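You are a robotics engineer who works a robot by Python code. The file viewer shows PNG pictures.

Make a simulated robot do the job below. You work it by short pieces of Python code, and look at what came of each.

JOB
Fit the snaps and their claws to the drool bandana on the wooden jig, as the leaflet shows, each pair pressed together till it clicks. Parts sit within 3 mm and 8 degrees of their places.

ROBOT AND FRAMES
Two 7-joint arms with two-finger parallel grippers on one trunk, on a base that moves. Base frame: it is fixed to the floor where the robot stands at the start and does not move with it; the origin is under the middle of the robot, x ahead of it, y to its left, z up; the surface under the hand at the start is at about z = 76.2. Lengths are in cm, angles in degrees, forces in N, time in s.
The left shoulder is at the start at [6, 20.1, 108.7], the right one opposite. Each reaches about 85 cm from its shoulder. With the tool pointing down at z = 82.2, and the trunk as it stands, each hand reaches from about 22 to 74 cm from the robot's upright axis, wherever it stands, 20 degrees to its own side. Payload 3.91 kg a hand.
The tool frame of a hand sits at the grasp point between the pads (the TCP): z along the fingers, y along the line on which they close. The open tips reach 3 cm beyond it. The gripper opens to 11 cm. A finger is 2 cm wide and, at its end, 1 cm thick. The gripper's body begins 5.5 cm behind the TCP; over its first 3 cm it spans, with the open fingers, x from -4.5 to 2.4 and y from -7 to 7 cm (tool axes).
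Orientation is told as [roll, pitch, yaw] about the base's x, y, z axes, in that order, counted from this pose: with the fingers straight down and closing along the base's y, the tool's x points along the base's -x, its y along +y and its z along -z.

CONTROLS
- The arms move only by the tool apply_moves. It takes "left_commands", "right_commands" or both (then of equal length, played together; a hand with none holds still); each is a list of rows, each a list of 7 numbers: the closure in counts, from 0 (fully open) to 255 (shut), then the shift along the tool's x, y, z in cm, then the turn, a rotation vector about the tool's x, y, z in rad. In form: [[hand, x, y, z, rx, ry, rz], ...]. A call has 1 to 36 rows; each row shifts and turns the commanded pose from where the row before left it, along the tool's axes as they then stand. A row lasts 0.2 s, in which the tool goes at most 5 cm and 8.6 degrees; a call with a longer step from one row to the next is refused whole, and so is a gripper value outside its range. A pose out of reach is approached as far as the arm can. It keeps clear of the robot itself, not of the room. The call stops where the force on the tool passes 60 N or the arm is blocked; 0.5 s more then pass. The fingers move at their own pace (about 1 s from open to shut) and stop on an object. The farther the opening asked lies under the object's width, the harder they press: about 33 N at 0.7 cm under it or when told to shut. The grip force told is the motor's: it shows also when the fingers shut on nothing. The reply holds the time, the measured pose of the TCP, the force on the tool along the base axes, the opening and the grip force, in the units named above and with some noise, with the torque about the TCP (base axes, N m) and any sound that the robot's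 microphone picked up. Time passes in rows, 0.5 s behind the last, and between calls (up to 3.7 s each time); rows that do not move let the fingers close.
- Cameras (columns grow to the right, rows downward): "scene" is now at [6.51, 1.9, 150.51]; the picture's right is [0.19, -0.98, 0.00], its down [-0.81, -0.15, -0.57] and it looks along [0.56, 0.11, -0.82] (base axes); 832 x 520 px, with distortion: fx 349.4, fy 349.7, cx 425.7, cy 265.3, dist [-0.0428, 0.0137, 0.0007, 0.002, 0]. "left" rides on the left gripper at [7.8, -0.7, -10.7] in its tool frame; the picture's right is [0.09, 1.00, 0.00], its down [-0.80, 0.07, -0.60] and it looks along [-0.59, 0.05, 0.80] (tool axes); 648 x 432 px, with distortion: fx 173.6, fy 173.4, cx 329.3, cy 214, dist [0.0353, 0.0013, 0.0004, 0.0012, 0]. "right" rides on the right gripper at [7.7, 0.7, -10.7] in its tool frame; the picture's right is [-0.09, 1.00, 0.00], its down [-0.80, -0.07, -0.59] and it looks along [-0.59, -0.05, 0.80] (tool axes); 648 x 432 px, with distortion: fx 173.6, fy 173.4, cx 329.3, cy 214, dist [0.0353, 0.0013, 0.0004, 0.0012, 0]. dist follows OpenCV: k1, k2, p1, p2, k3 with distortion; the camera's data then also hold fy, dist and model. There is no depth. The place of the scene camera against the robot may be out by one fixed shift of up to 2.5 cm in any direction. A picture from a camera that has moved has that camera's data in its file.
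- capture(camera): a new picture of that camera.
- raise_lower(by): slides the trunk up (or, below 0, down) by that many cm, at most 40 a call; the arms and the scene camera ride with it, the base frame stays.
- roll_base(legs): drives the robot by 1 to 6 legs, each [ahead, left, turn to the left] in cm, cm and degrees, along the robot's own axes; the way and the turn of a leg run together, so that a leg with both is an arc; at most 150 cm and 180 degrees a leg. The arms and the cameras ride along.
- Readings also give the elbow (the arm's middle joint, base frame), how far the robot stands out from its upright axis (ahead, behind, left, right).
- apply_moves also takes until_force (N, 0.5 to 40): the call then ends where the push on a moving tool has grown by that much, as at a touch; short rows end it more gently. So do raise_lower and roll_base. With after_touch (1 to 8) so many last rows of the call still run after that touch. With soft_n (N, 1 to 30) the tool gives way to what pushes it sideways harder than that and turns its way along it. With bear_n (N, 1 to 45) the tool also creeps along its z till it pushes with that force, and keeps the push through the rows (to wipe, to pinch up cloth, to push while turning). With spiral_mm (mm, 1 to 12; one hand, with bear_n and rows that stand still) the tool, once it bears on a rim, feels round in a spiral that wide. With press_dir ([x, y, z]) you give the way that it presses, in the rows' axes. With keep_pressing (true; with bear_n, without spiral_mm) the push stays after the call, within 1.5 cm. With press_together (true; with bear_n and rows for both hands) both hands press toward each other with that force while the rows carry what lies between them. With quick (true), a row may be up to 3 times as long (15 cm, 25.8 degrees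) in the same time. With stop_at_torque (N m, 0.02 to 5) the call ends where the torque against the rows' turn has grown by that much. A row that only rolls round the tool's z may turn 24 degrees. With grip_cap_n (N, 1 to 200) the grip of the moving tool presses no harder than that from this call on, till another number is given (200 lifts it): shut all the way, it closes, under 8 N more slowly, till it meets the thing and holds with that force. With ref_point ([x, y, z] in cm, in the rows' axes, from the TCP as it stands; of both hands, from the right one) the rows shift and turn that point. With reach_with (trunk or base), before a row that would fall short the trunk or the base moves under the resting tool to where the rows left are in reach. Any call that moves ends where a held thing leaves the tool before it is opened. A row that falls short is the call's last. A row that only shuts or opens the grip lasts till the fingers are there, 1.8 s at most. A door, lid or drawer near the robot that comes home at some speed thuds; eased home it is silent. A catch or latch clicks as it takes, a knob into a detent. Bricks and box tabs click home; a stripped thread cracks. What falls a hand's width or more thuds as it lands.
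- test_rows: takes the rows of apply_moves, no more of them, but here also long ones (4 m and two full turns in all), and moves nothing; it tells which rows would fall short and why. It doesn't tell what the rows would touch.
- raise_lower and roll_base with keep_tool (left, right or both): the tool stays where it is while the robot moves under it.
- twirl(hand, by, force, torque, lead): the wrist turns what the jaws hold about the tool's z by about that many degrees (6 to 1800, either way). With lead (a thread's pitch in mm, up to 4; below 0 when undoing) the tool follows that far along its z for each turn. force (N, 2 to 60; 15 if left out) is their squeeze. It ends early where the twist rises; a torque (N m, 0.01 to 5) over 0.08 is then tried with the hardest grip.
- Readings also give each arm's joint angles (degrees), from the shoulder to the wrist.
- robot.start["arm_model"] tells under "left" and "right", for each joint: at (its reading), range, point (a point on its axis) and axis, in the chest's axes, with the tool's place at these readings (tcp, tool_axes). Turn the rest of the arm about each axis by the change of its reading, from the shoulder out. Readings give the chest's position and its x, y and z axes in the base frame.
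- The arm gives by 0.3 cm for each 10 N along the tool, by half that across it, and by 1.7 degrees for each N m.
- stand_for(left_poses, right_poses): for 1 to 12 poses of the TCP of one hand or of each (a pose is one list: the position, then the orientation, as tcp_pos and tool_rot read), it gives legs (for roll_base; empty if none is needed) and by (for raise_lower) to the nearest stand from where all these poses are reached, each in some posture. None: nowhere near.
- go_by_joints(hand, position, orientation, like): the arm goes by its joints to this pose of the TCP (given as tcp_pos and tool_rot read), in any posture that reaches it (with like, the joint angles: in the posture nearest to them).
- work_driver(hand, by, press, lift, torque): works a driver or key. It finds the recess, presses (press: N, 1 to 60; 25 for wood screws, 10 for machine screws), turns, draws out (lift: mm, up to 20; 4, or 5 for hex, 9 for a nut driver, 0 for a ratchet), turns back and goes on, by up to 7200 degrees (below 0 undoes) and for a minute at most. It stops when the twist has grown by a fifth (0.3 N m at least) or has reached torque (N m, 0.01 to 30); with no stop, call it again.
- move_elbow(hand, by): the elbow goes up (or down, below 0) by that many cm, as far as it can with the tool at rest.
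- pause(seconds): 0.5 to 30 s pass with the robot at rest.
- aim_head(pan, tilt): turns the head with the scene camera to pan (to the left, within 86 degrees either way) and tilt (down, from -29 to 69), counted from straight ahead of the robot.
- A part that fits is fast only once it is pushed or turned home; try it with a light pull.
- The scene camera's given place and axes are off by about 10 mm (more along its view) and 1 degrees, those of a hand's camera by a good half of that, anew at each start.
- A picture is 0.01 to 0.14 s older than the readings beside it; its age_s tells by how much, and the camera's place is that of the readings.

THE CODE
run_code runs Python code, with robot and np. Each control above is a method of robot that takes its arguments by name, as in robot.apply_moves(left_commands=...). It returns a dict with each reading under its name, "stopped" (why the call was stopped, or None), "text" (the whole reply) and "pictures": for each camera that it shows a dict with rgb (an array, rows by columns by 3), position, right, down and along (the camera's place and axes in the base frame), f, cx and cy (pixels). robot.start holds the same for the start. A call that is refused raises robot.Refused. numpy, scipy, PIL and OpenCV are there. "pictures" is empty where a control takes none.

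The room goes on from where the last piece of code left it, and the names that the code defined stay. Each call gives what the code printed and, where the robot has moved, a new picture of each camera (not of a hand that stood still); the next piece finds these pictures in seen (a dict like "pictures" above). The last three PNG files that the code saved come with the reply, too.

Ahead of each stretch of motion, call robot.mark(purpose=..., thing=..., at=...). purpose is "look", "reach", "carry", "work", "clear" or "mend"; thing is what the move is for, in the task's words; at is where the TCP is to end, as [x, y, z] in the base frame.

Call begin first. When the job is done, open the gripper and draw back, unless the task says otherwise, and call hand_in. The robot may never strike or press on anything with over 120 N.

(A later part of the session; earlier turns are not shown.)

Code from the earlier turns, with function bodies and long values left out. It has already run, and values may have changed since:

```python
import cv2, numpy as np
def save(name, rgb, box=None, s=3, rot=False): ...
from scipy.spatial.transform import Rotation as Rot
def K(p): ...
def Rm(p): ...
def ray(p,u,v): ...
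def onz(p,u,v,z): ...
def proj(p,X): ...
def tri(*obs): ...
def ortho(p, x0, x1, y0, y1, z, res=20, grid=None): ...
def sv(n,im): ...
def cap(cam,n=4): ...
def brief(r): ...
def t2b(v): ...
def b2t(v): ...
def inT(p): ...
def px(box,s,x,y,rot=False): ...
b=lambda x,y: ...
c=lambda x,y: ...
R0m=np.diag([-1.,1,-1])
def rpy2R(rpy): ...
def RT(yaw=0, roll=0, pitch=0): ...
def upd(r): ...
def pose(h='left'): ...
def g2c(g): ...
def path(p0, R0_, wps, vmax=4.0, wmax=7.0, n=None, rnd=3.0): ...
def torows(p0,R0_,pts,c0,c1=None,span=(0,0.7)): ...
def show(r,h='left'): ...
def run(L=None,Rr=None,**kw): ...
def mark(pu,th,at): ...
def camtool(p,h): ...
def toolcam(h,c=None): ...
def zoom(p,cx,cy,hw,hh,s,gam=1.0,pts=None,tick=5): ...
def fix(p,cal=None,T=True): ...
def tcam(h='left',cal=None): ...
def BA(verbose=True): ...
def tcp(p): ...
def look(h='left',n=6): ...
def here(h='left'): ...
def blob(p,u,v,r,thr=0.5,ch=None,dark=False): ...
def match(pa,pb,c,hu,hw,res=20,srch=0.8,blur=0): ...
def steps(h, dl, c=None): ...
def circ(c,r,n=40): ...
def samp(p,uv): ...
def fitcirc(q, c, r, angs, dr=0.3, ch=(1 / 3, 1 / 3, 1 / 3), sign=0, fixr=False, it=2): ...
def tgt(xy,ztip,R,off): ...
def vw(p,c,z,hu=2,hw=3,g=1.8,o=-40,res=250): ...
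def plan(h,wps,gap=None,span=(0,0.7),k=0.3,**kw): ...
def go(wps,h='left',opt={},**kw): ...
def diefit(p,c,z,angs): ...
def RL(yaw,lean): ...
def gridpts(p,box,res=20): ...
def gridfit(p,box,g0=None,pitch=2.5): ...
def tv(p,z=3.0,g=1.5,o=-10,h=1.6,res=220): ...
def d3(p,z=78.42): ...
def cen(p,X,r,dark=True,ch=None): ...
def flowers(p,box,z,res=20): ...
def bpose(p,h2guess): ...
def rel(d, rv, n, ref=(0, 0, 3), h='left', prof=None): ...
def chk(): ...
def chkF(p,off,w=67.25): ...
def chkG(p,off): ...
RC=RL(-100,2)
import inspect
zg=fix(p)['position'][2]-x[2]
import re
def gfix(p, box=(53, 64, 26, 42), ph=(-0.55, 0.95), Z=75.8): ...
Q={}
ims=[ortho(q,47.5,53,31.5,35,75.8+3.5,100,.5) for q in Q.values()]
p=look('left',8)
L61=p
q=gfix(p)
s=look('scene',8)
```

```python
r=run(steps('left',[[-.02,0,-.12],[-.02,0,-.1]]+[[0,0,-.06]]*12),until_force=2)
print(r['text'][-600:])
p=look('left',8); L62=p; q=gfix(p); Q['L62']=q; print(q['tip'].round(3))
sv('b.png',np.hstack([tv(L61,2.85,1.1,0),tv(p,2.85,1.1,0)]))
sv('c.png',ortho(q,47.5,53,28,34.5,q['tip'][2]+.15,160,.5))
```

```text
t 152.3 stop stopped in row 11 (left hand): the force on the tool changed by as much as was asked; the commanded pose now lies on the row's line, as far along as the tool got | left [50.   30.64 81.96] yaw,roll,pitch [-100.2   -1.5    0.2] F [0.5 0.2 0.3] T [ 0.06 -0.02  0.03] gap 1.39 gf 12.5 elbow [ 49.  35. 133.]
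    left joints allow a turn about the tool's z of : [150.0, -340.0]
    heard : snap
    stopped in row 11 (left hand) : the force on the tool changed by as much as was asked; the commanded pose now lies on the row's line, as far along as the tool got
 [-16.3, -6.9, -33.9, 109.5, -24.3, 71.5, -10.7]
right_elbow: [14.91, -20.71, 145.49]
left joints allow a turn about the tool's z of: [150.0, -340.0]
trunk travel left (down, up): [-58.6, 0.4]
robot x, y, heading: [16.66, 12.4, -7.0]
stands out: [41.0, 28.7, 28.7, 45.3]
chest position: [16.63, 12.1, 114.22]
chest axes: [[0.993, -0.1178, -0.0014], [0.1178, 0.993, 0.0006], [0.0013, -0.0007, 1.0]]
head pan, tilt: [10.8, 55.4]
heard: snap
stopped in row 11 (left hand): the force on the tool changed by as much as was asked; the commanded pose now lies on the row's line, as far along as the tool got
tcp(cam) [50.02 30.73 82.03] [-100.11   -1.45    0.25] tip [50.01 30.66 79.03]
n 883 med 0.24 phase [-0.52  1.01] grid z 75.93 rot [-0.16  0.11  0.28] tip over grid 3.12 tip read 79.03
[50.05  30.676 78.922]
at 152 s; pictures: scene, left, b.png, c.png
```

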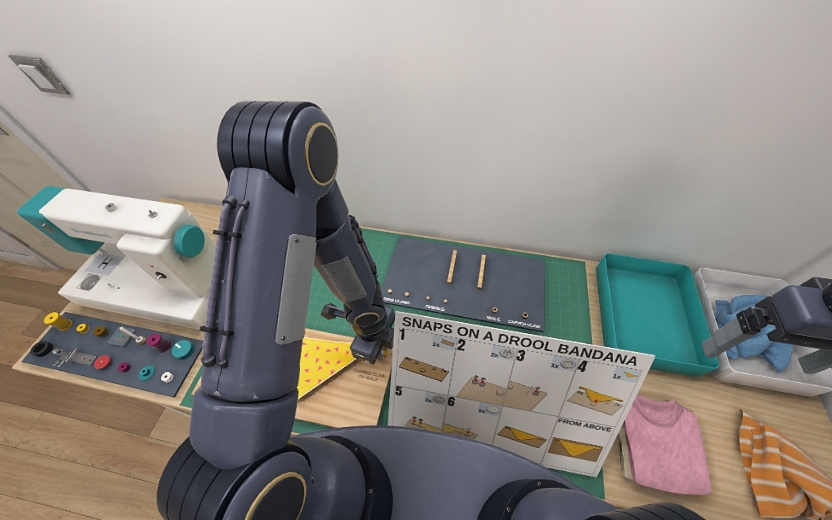

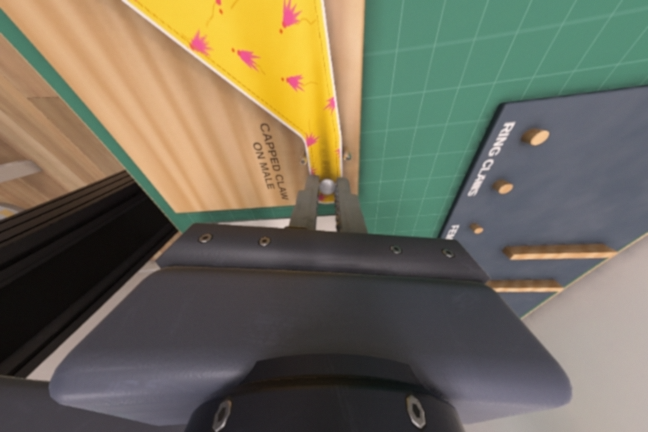

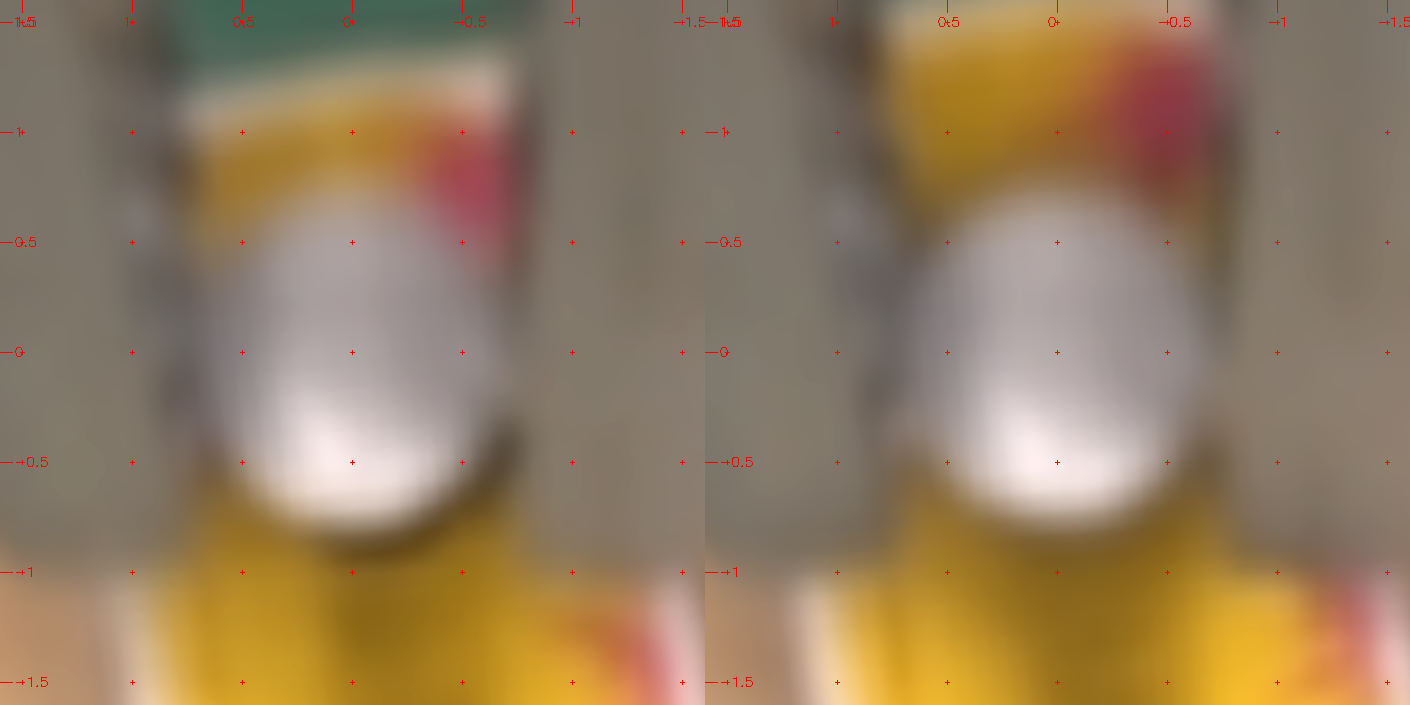

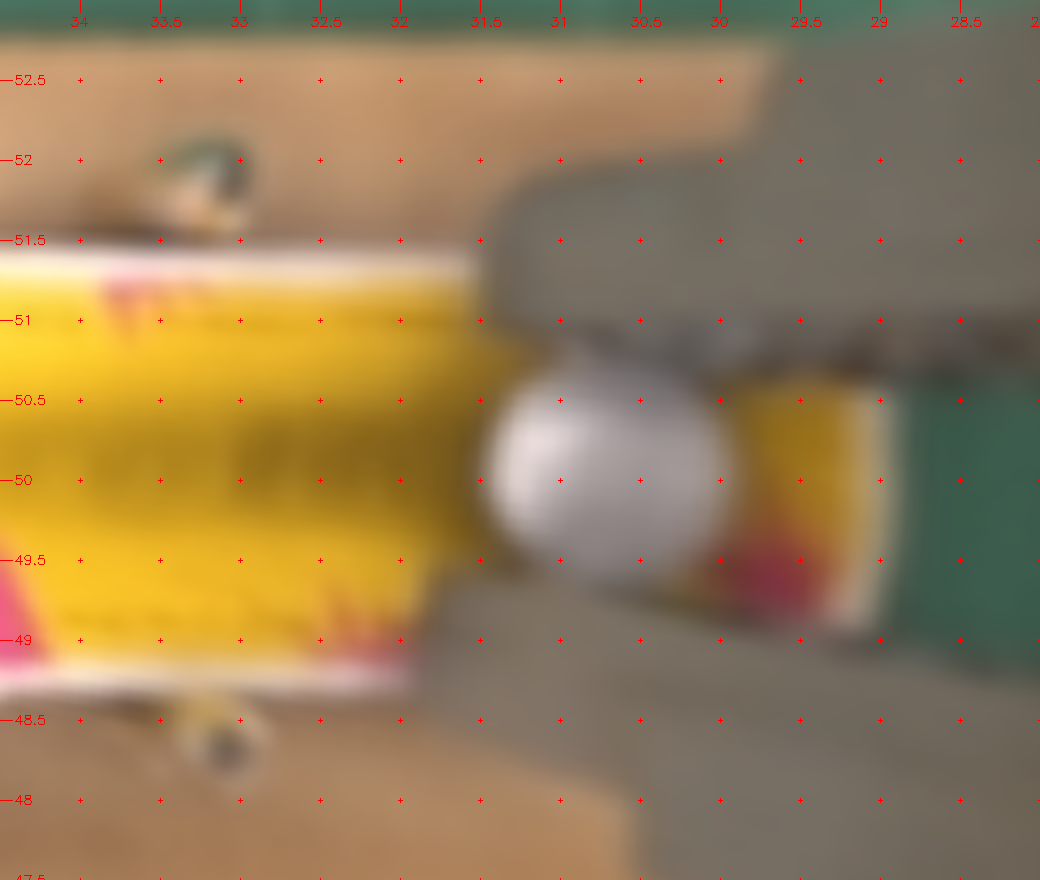

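```python
mark('work','capped claw and male snap',here('left')[0]+np.array([0,0,-.15]))
r=run([[255,0,0,0,0,0,0]]*5,bear_n=10)
p=look('left',8); L63=p; q=gfix(p); Q['L63']=q; print(q['tip'].round(3))
sv('b.png',np.hstack([tv(L62,2.85,1.1,0),tv(p,2.85,1.1,0)]))
sv('c.png',np.hstack([ortho(Q['L62'],47.5,53,28,34.5,75.8+2.81,120,.5),ortho(q,47.5,53,28,34.5,75.8+2.81,120,.5)]))
```

```text
t 153.6 stop None | left [49.95 30.69 81.96] yaw,roll,pitch [-100.1   -1.8    0.1] F [-1.  -0.9  6.4] T [0.1  0.01 0.01] gap 1.39 gf 12.2 elbow [ 49.  35. 133.]
    left_mean force : [0.23, 0.4, 9.45]
    right_mean force : [-0.17, 0.17, -0.04]
    left joints allow a turn about the tool's z of : [150.0, -340.0]
tcp(cam) [50.17 30.84 81.98] [-100.12   -1.8     0.19] tip [50.16 30.74 78.98]
n 884 med 0.22 phase [-0.62  0.87] grid z 75.95 rot [-0.1   0.06  0.31] tip over grid 3.04 tip read 78.98
[50.113 30.635 78.838]
at 154 s; pictures: scene, b.png, c.png
```

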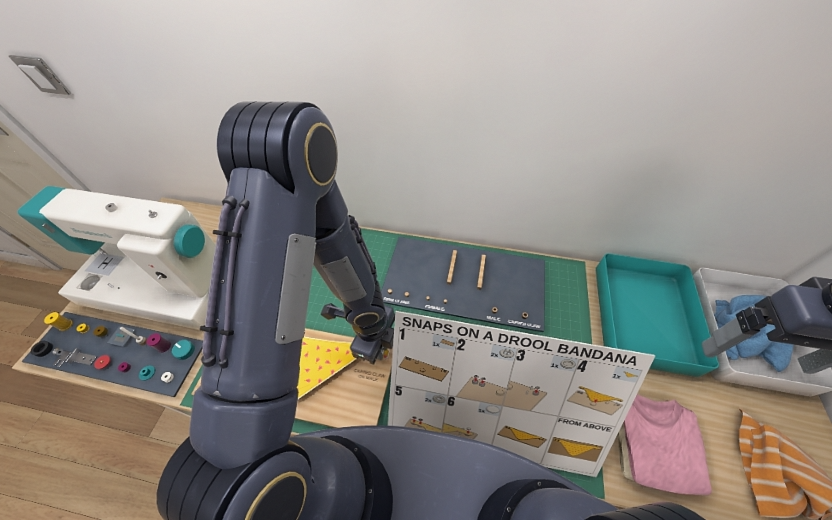

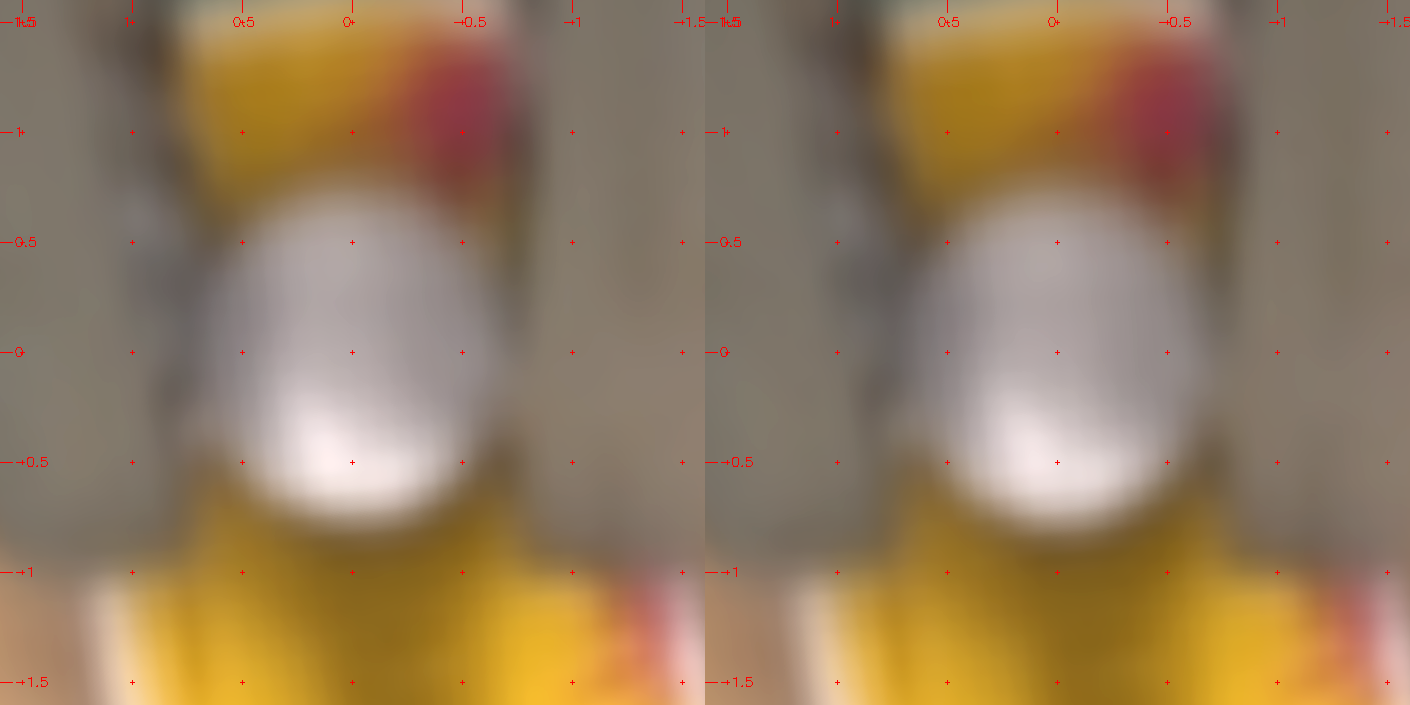

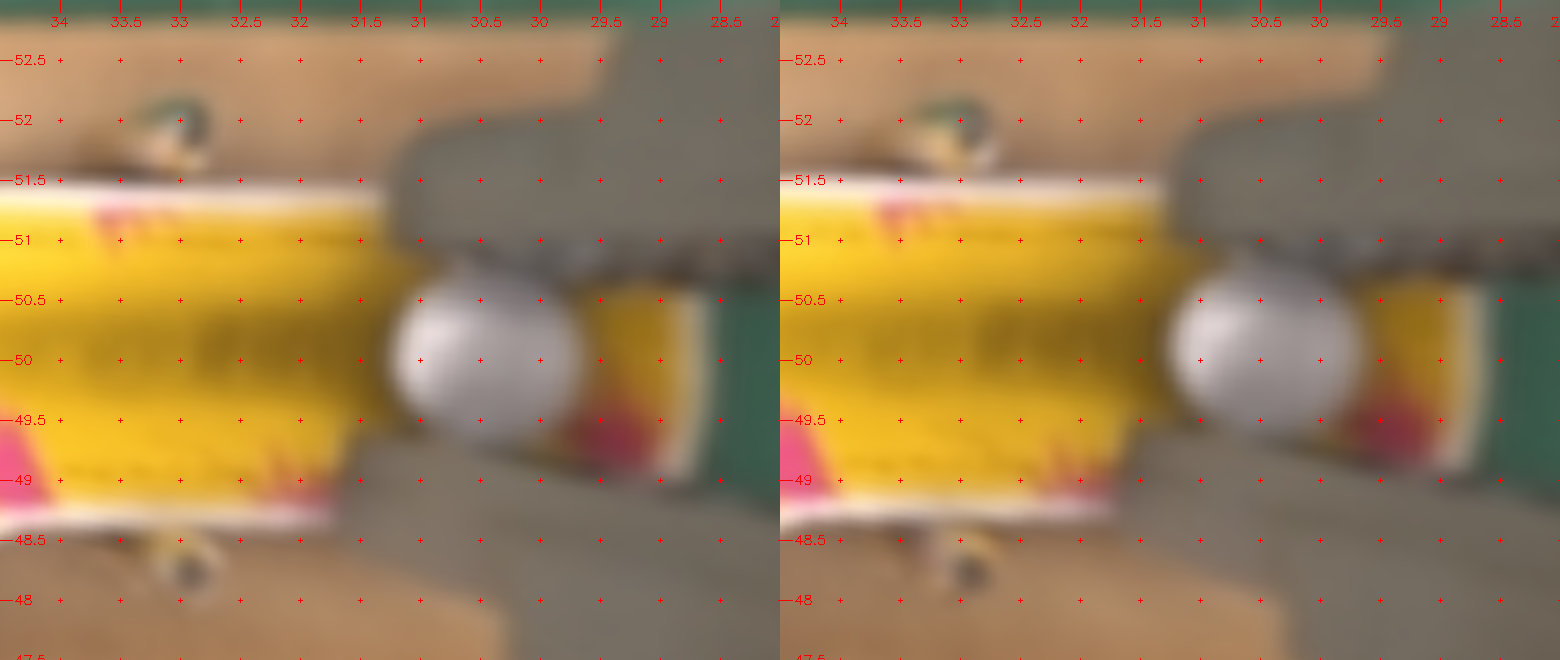

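```python
mark('clear','capped claw',[50.1,34.0,87.0])
c=g2c(2.3)
rows=steps('left',[[0,0,.15]])+[[c,0,0,0,0,0,0]]+steps('left',[[0,0,.5],[0,.2,1.1],[0,1.0,1.5],[0,1.4,1.2],[0,.7,.6]],c=c)
r=run(rows)
p=look('left',8); L64=p; q=gfix(p); Q['L64']=q; print(q['tip'].round(3))
sv('c.png',np.hstack([ortho(Q['L27'],47.5,53,28,34.5,75.8+2.6,120,.5),ortho(q,47.5,53,28,34.5,75.8+3.05,120,.5)]))
s=look('scene',8)
sv('a.png',cv2.resize(s['rgb'][290:390,320:430].astype(np.uint8),None,fx=10,fy=10,interpolation=cv2.INTER_CUBIC))
```

```text
t 155.6 stop None | left [50.01 33.9  86.87] yaw,roll,pitch [-100.2   -1.8    0.2] F [ 0.4 -0.6 -1.2] T [0.01 0.   0.02] gap 2.31 gf 0.1 elbow [ 44.  43. 137.]
    left joints allow a turn about the tool's z of : [140.0, -340.0]
tcp(cam) [50.05 34.26 86.8 ] [-100.15   -1.77    0.26] tip [50.04 34.16 83.8 ]
n 923 med 0.36 phase [-0.46  0.84] grid z 75.93 rot [-0.36  0.15  0.26] tip over grid 7.92 tip read 83.8
[50.126 33.967 83.72 ]
at 156 s; pictures: scene, left, c.png, a.png
```

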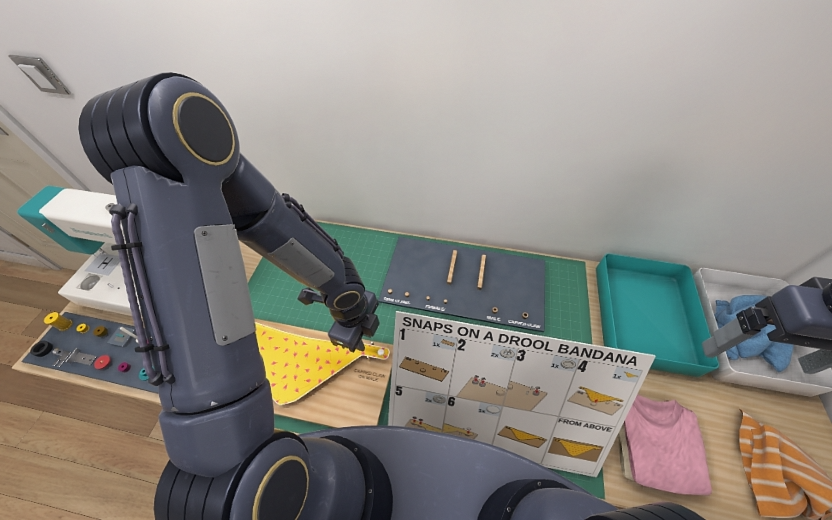

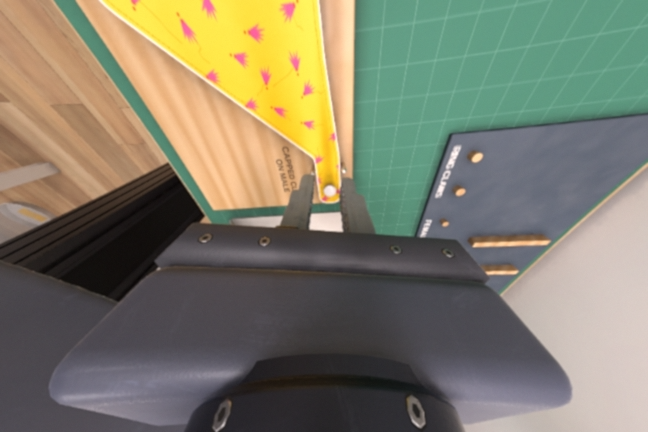

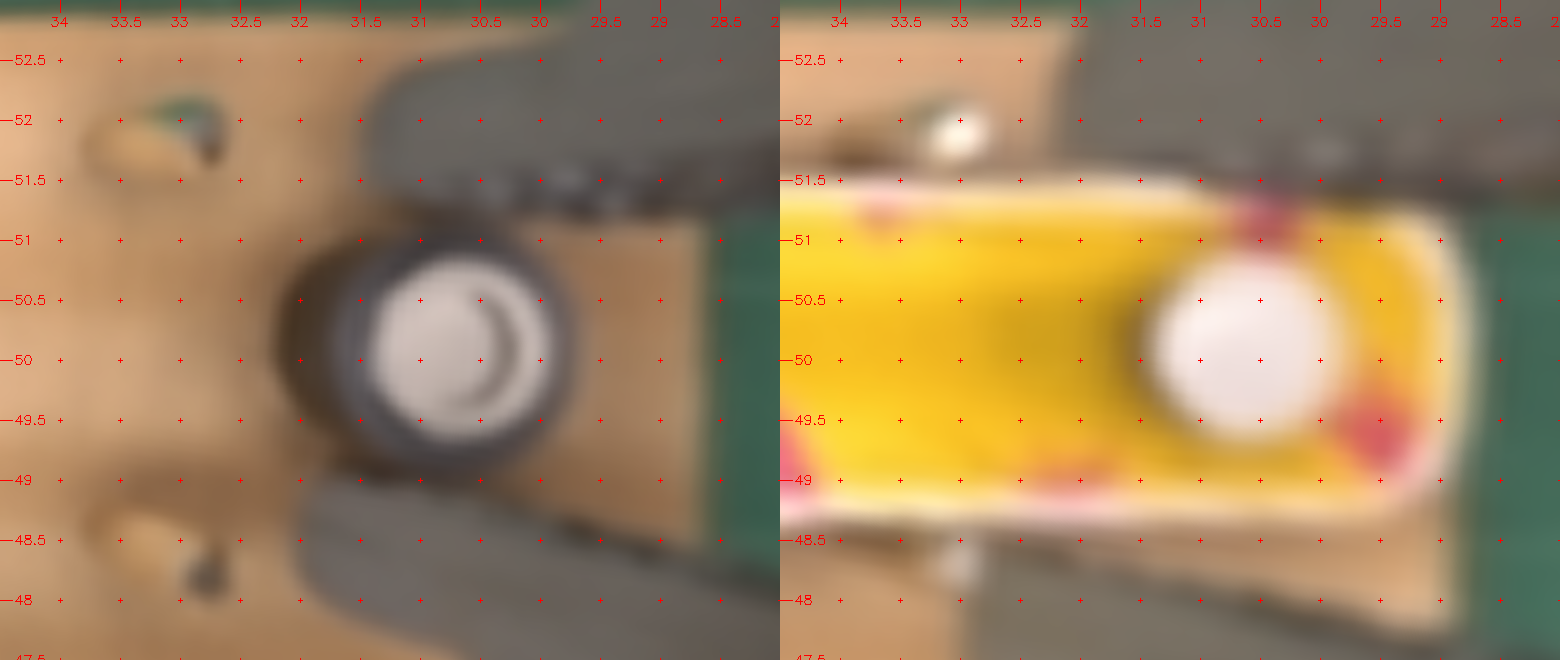

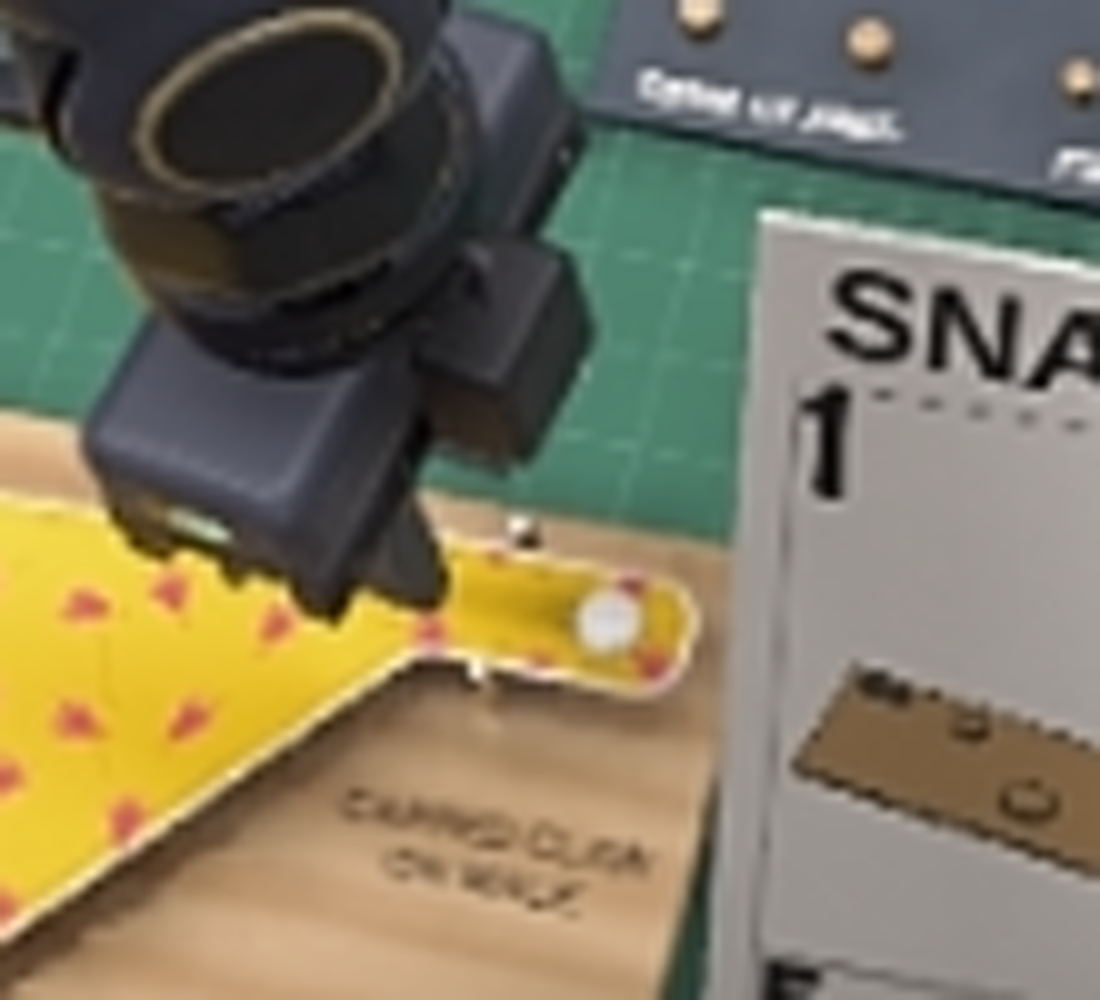

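```python
E=np.array([50.0,55.0,100.0])
mark('clear','bandana on the jig',E)
r=go([(E,RC)],gap=11,vmax=3.5)
p=look('left',10); L65=p
sv('b.png',ortho(fix(p),34,56,25,72,78.7,36,None))
sv('c.png',ortho(fix(p),47,53,61,71,78.9,140,.5))
s=look('scene',8)
sv('a.png',cv2.resize(s['rgb'],None,fx=2,fy=2,interpolation=cv2.INTER_CUBIC))
```

```text
t 157.9 stop None | left [49.97 54.95 99.93] yaw,roll,pitch [-100.2   -1.8    0.4] F [-0.9  0.5 -0.9] T [-0.03 -0.01  0.  ] gap 11.01 gf 0.1 elbow [ 28.  52. 142.]
    left joints allow a turn about the tool's z of : [90.0, -360.0]
tcp(cam) [49.94 55.   99.87] [-100.18   -1.84    0.49] tip [49.91 54.91 96.88]
at 158 s; pictures: scene, left, b.png, c.png, a.png
```

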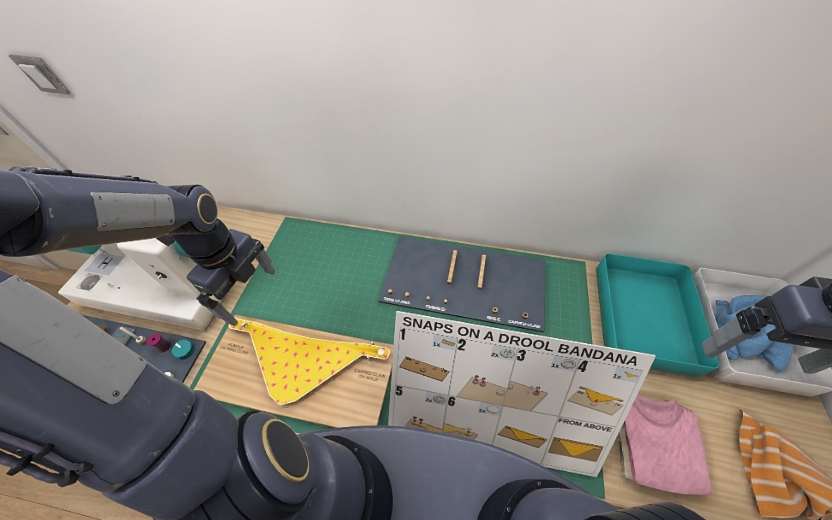

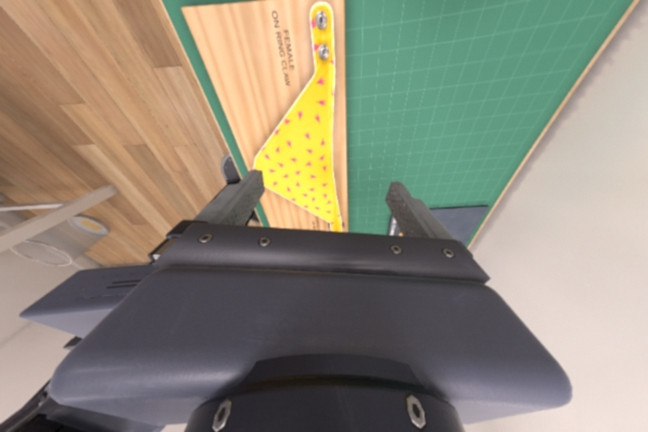

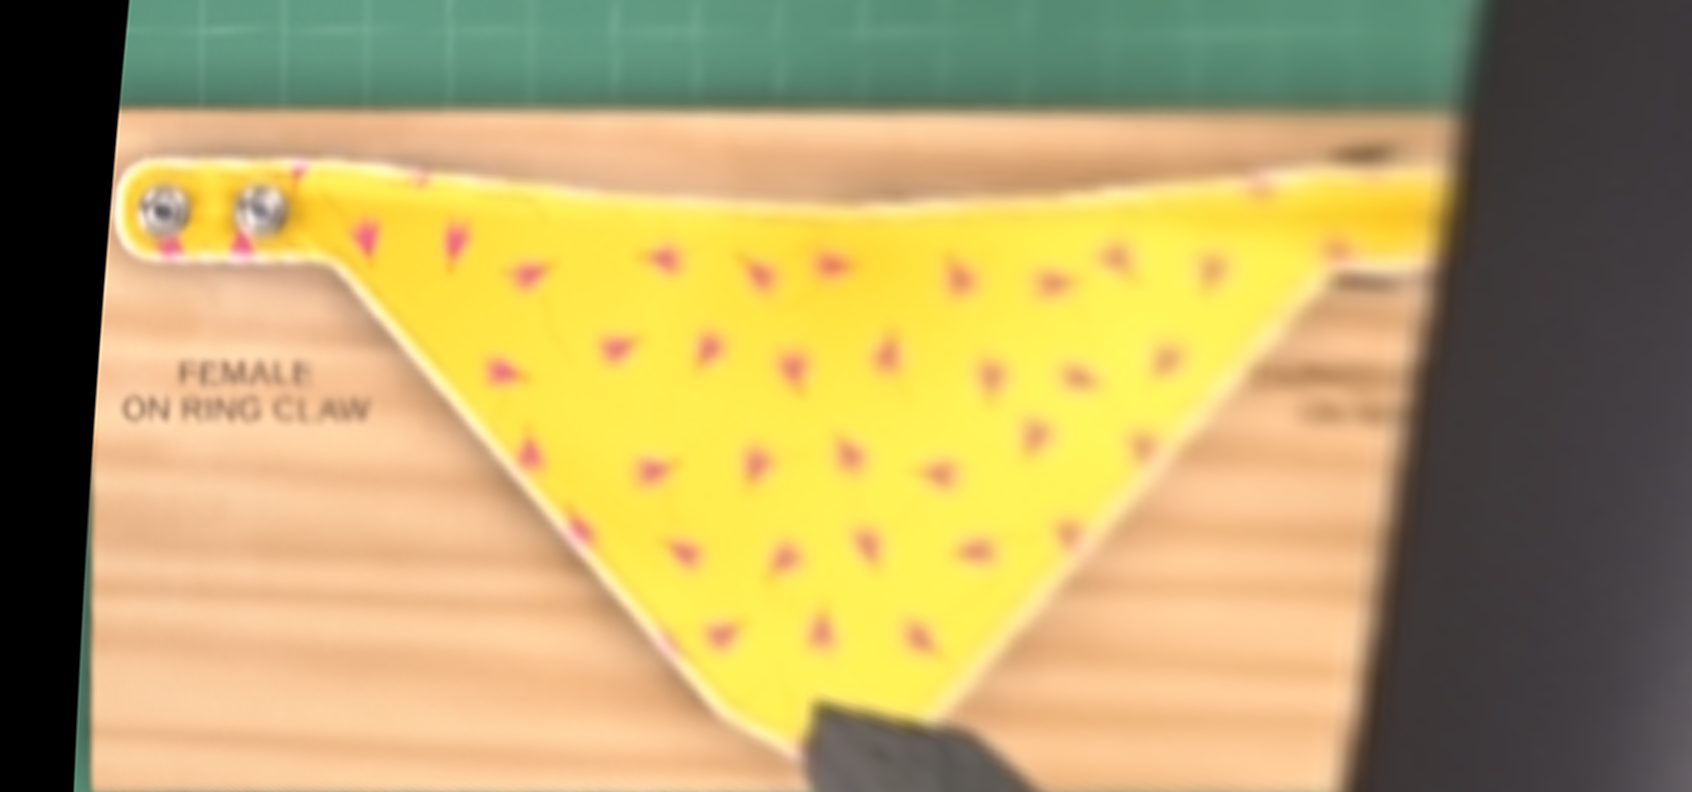

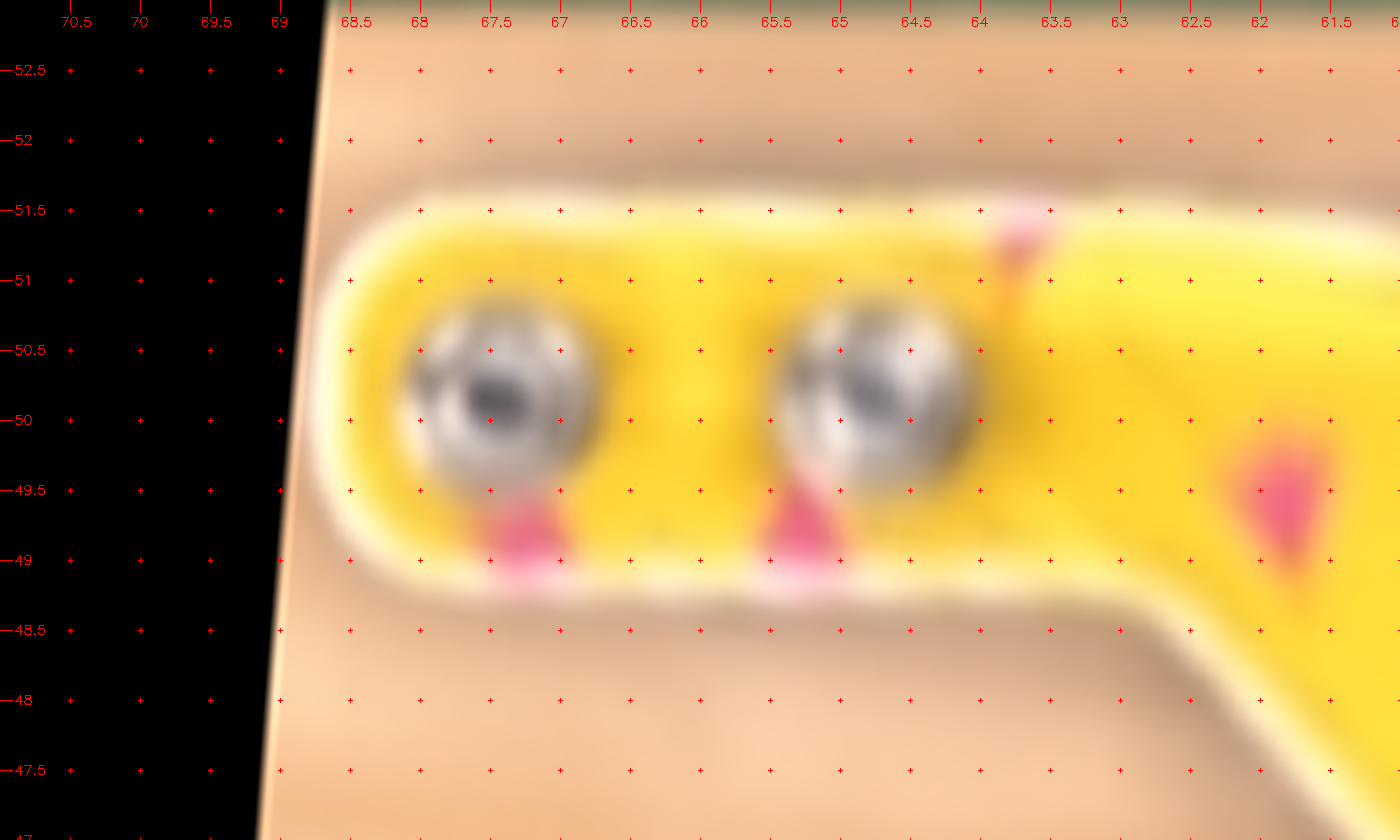

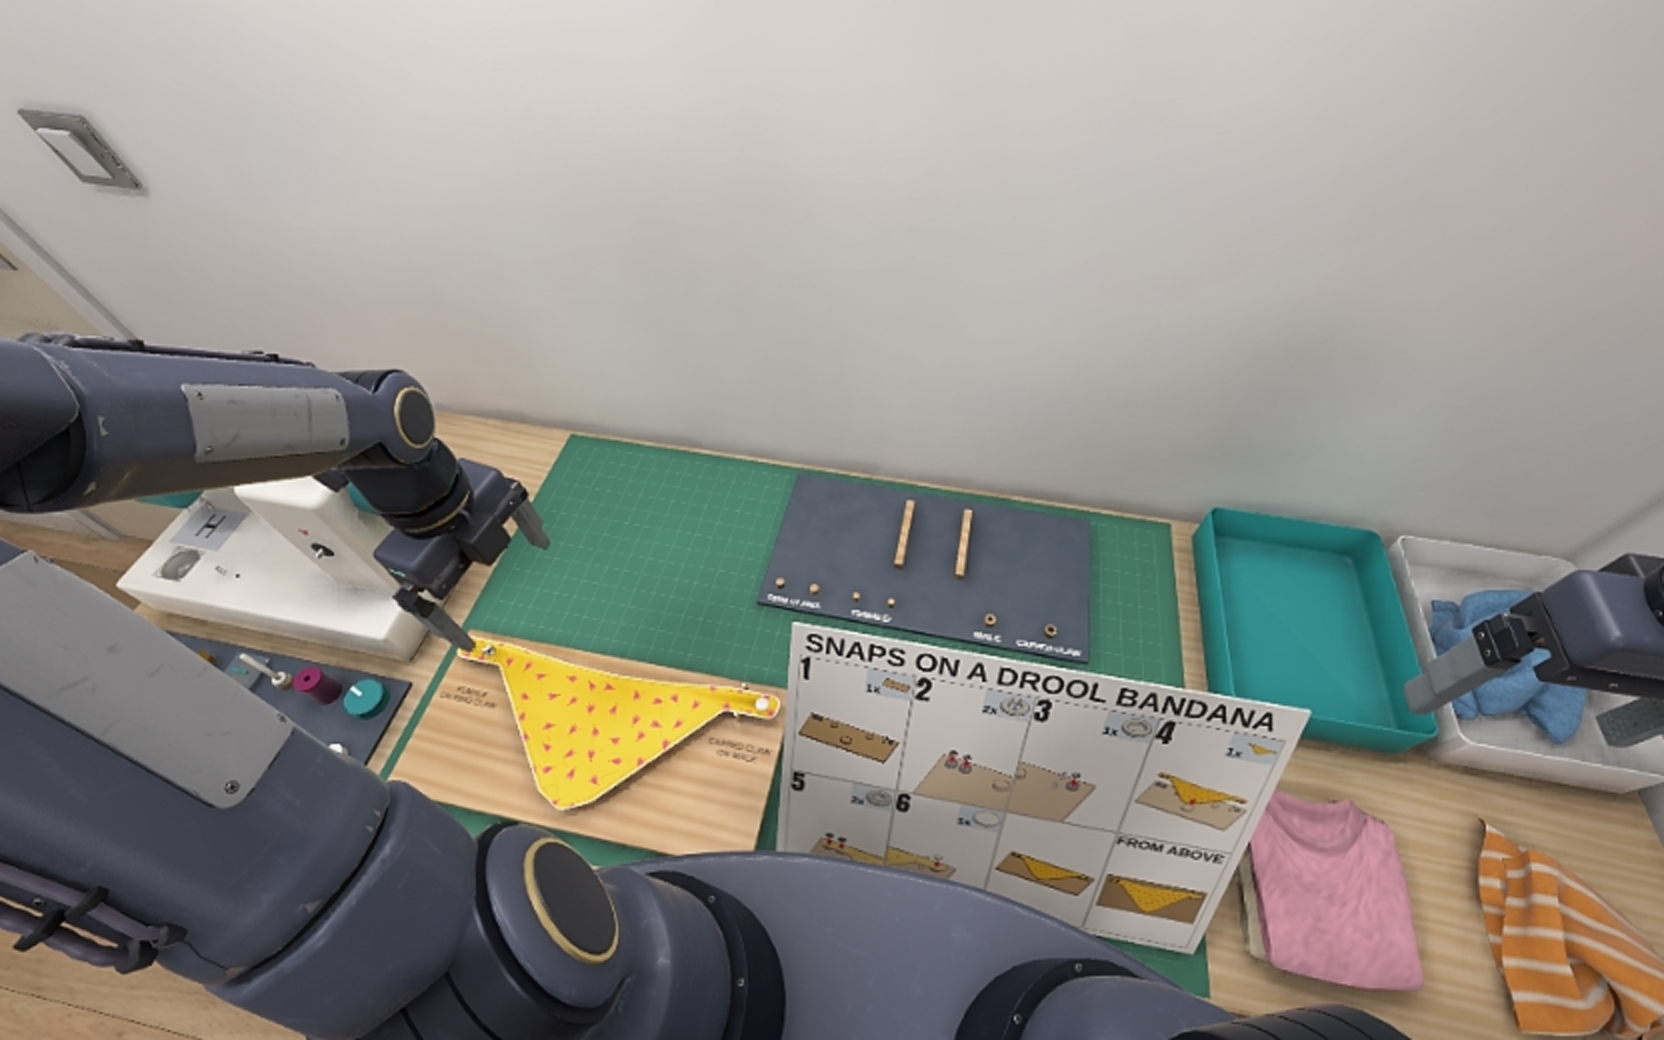

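Request:
hand_in()

```text
Handed in.
```

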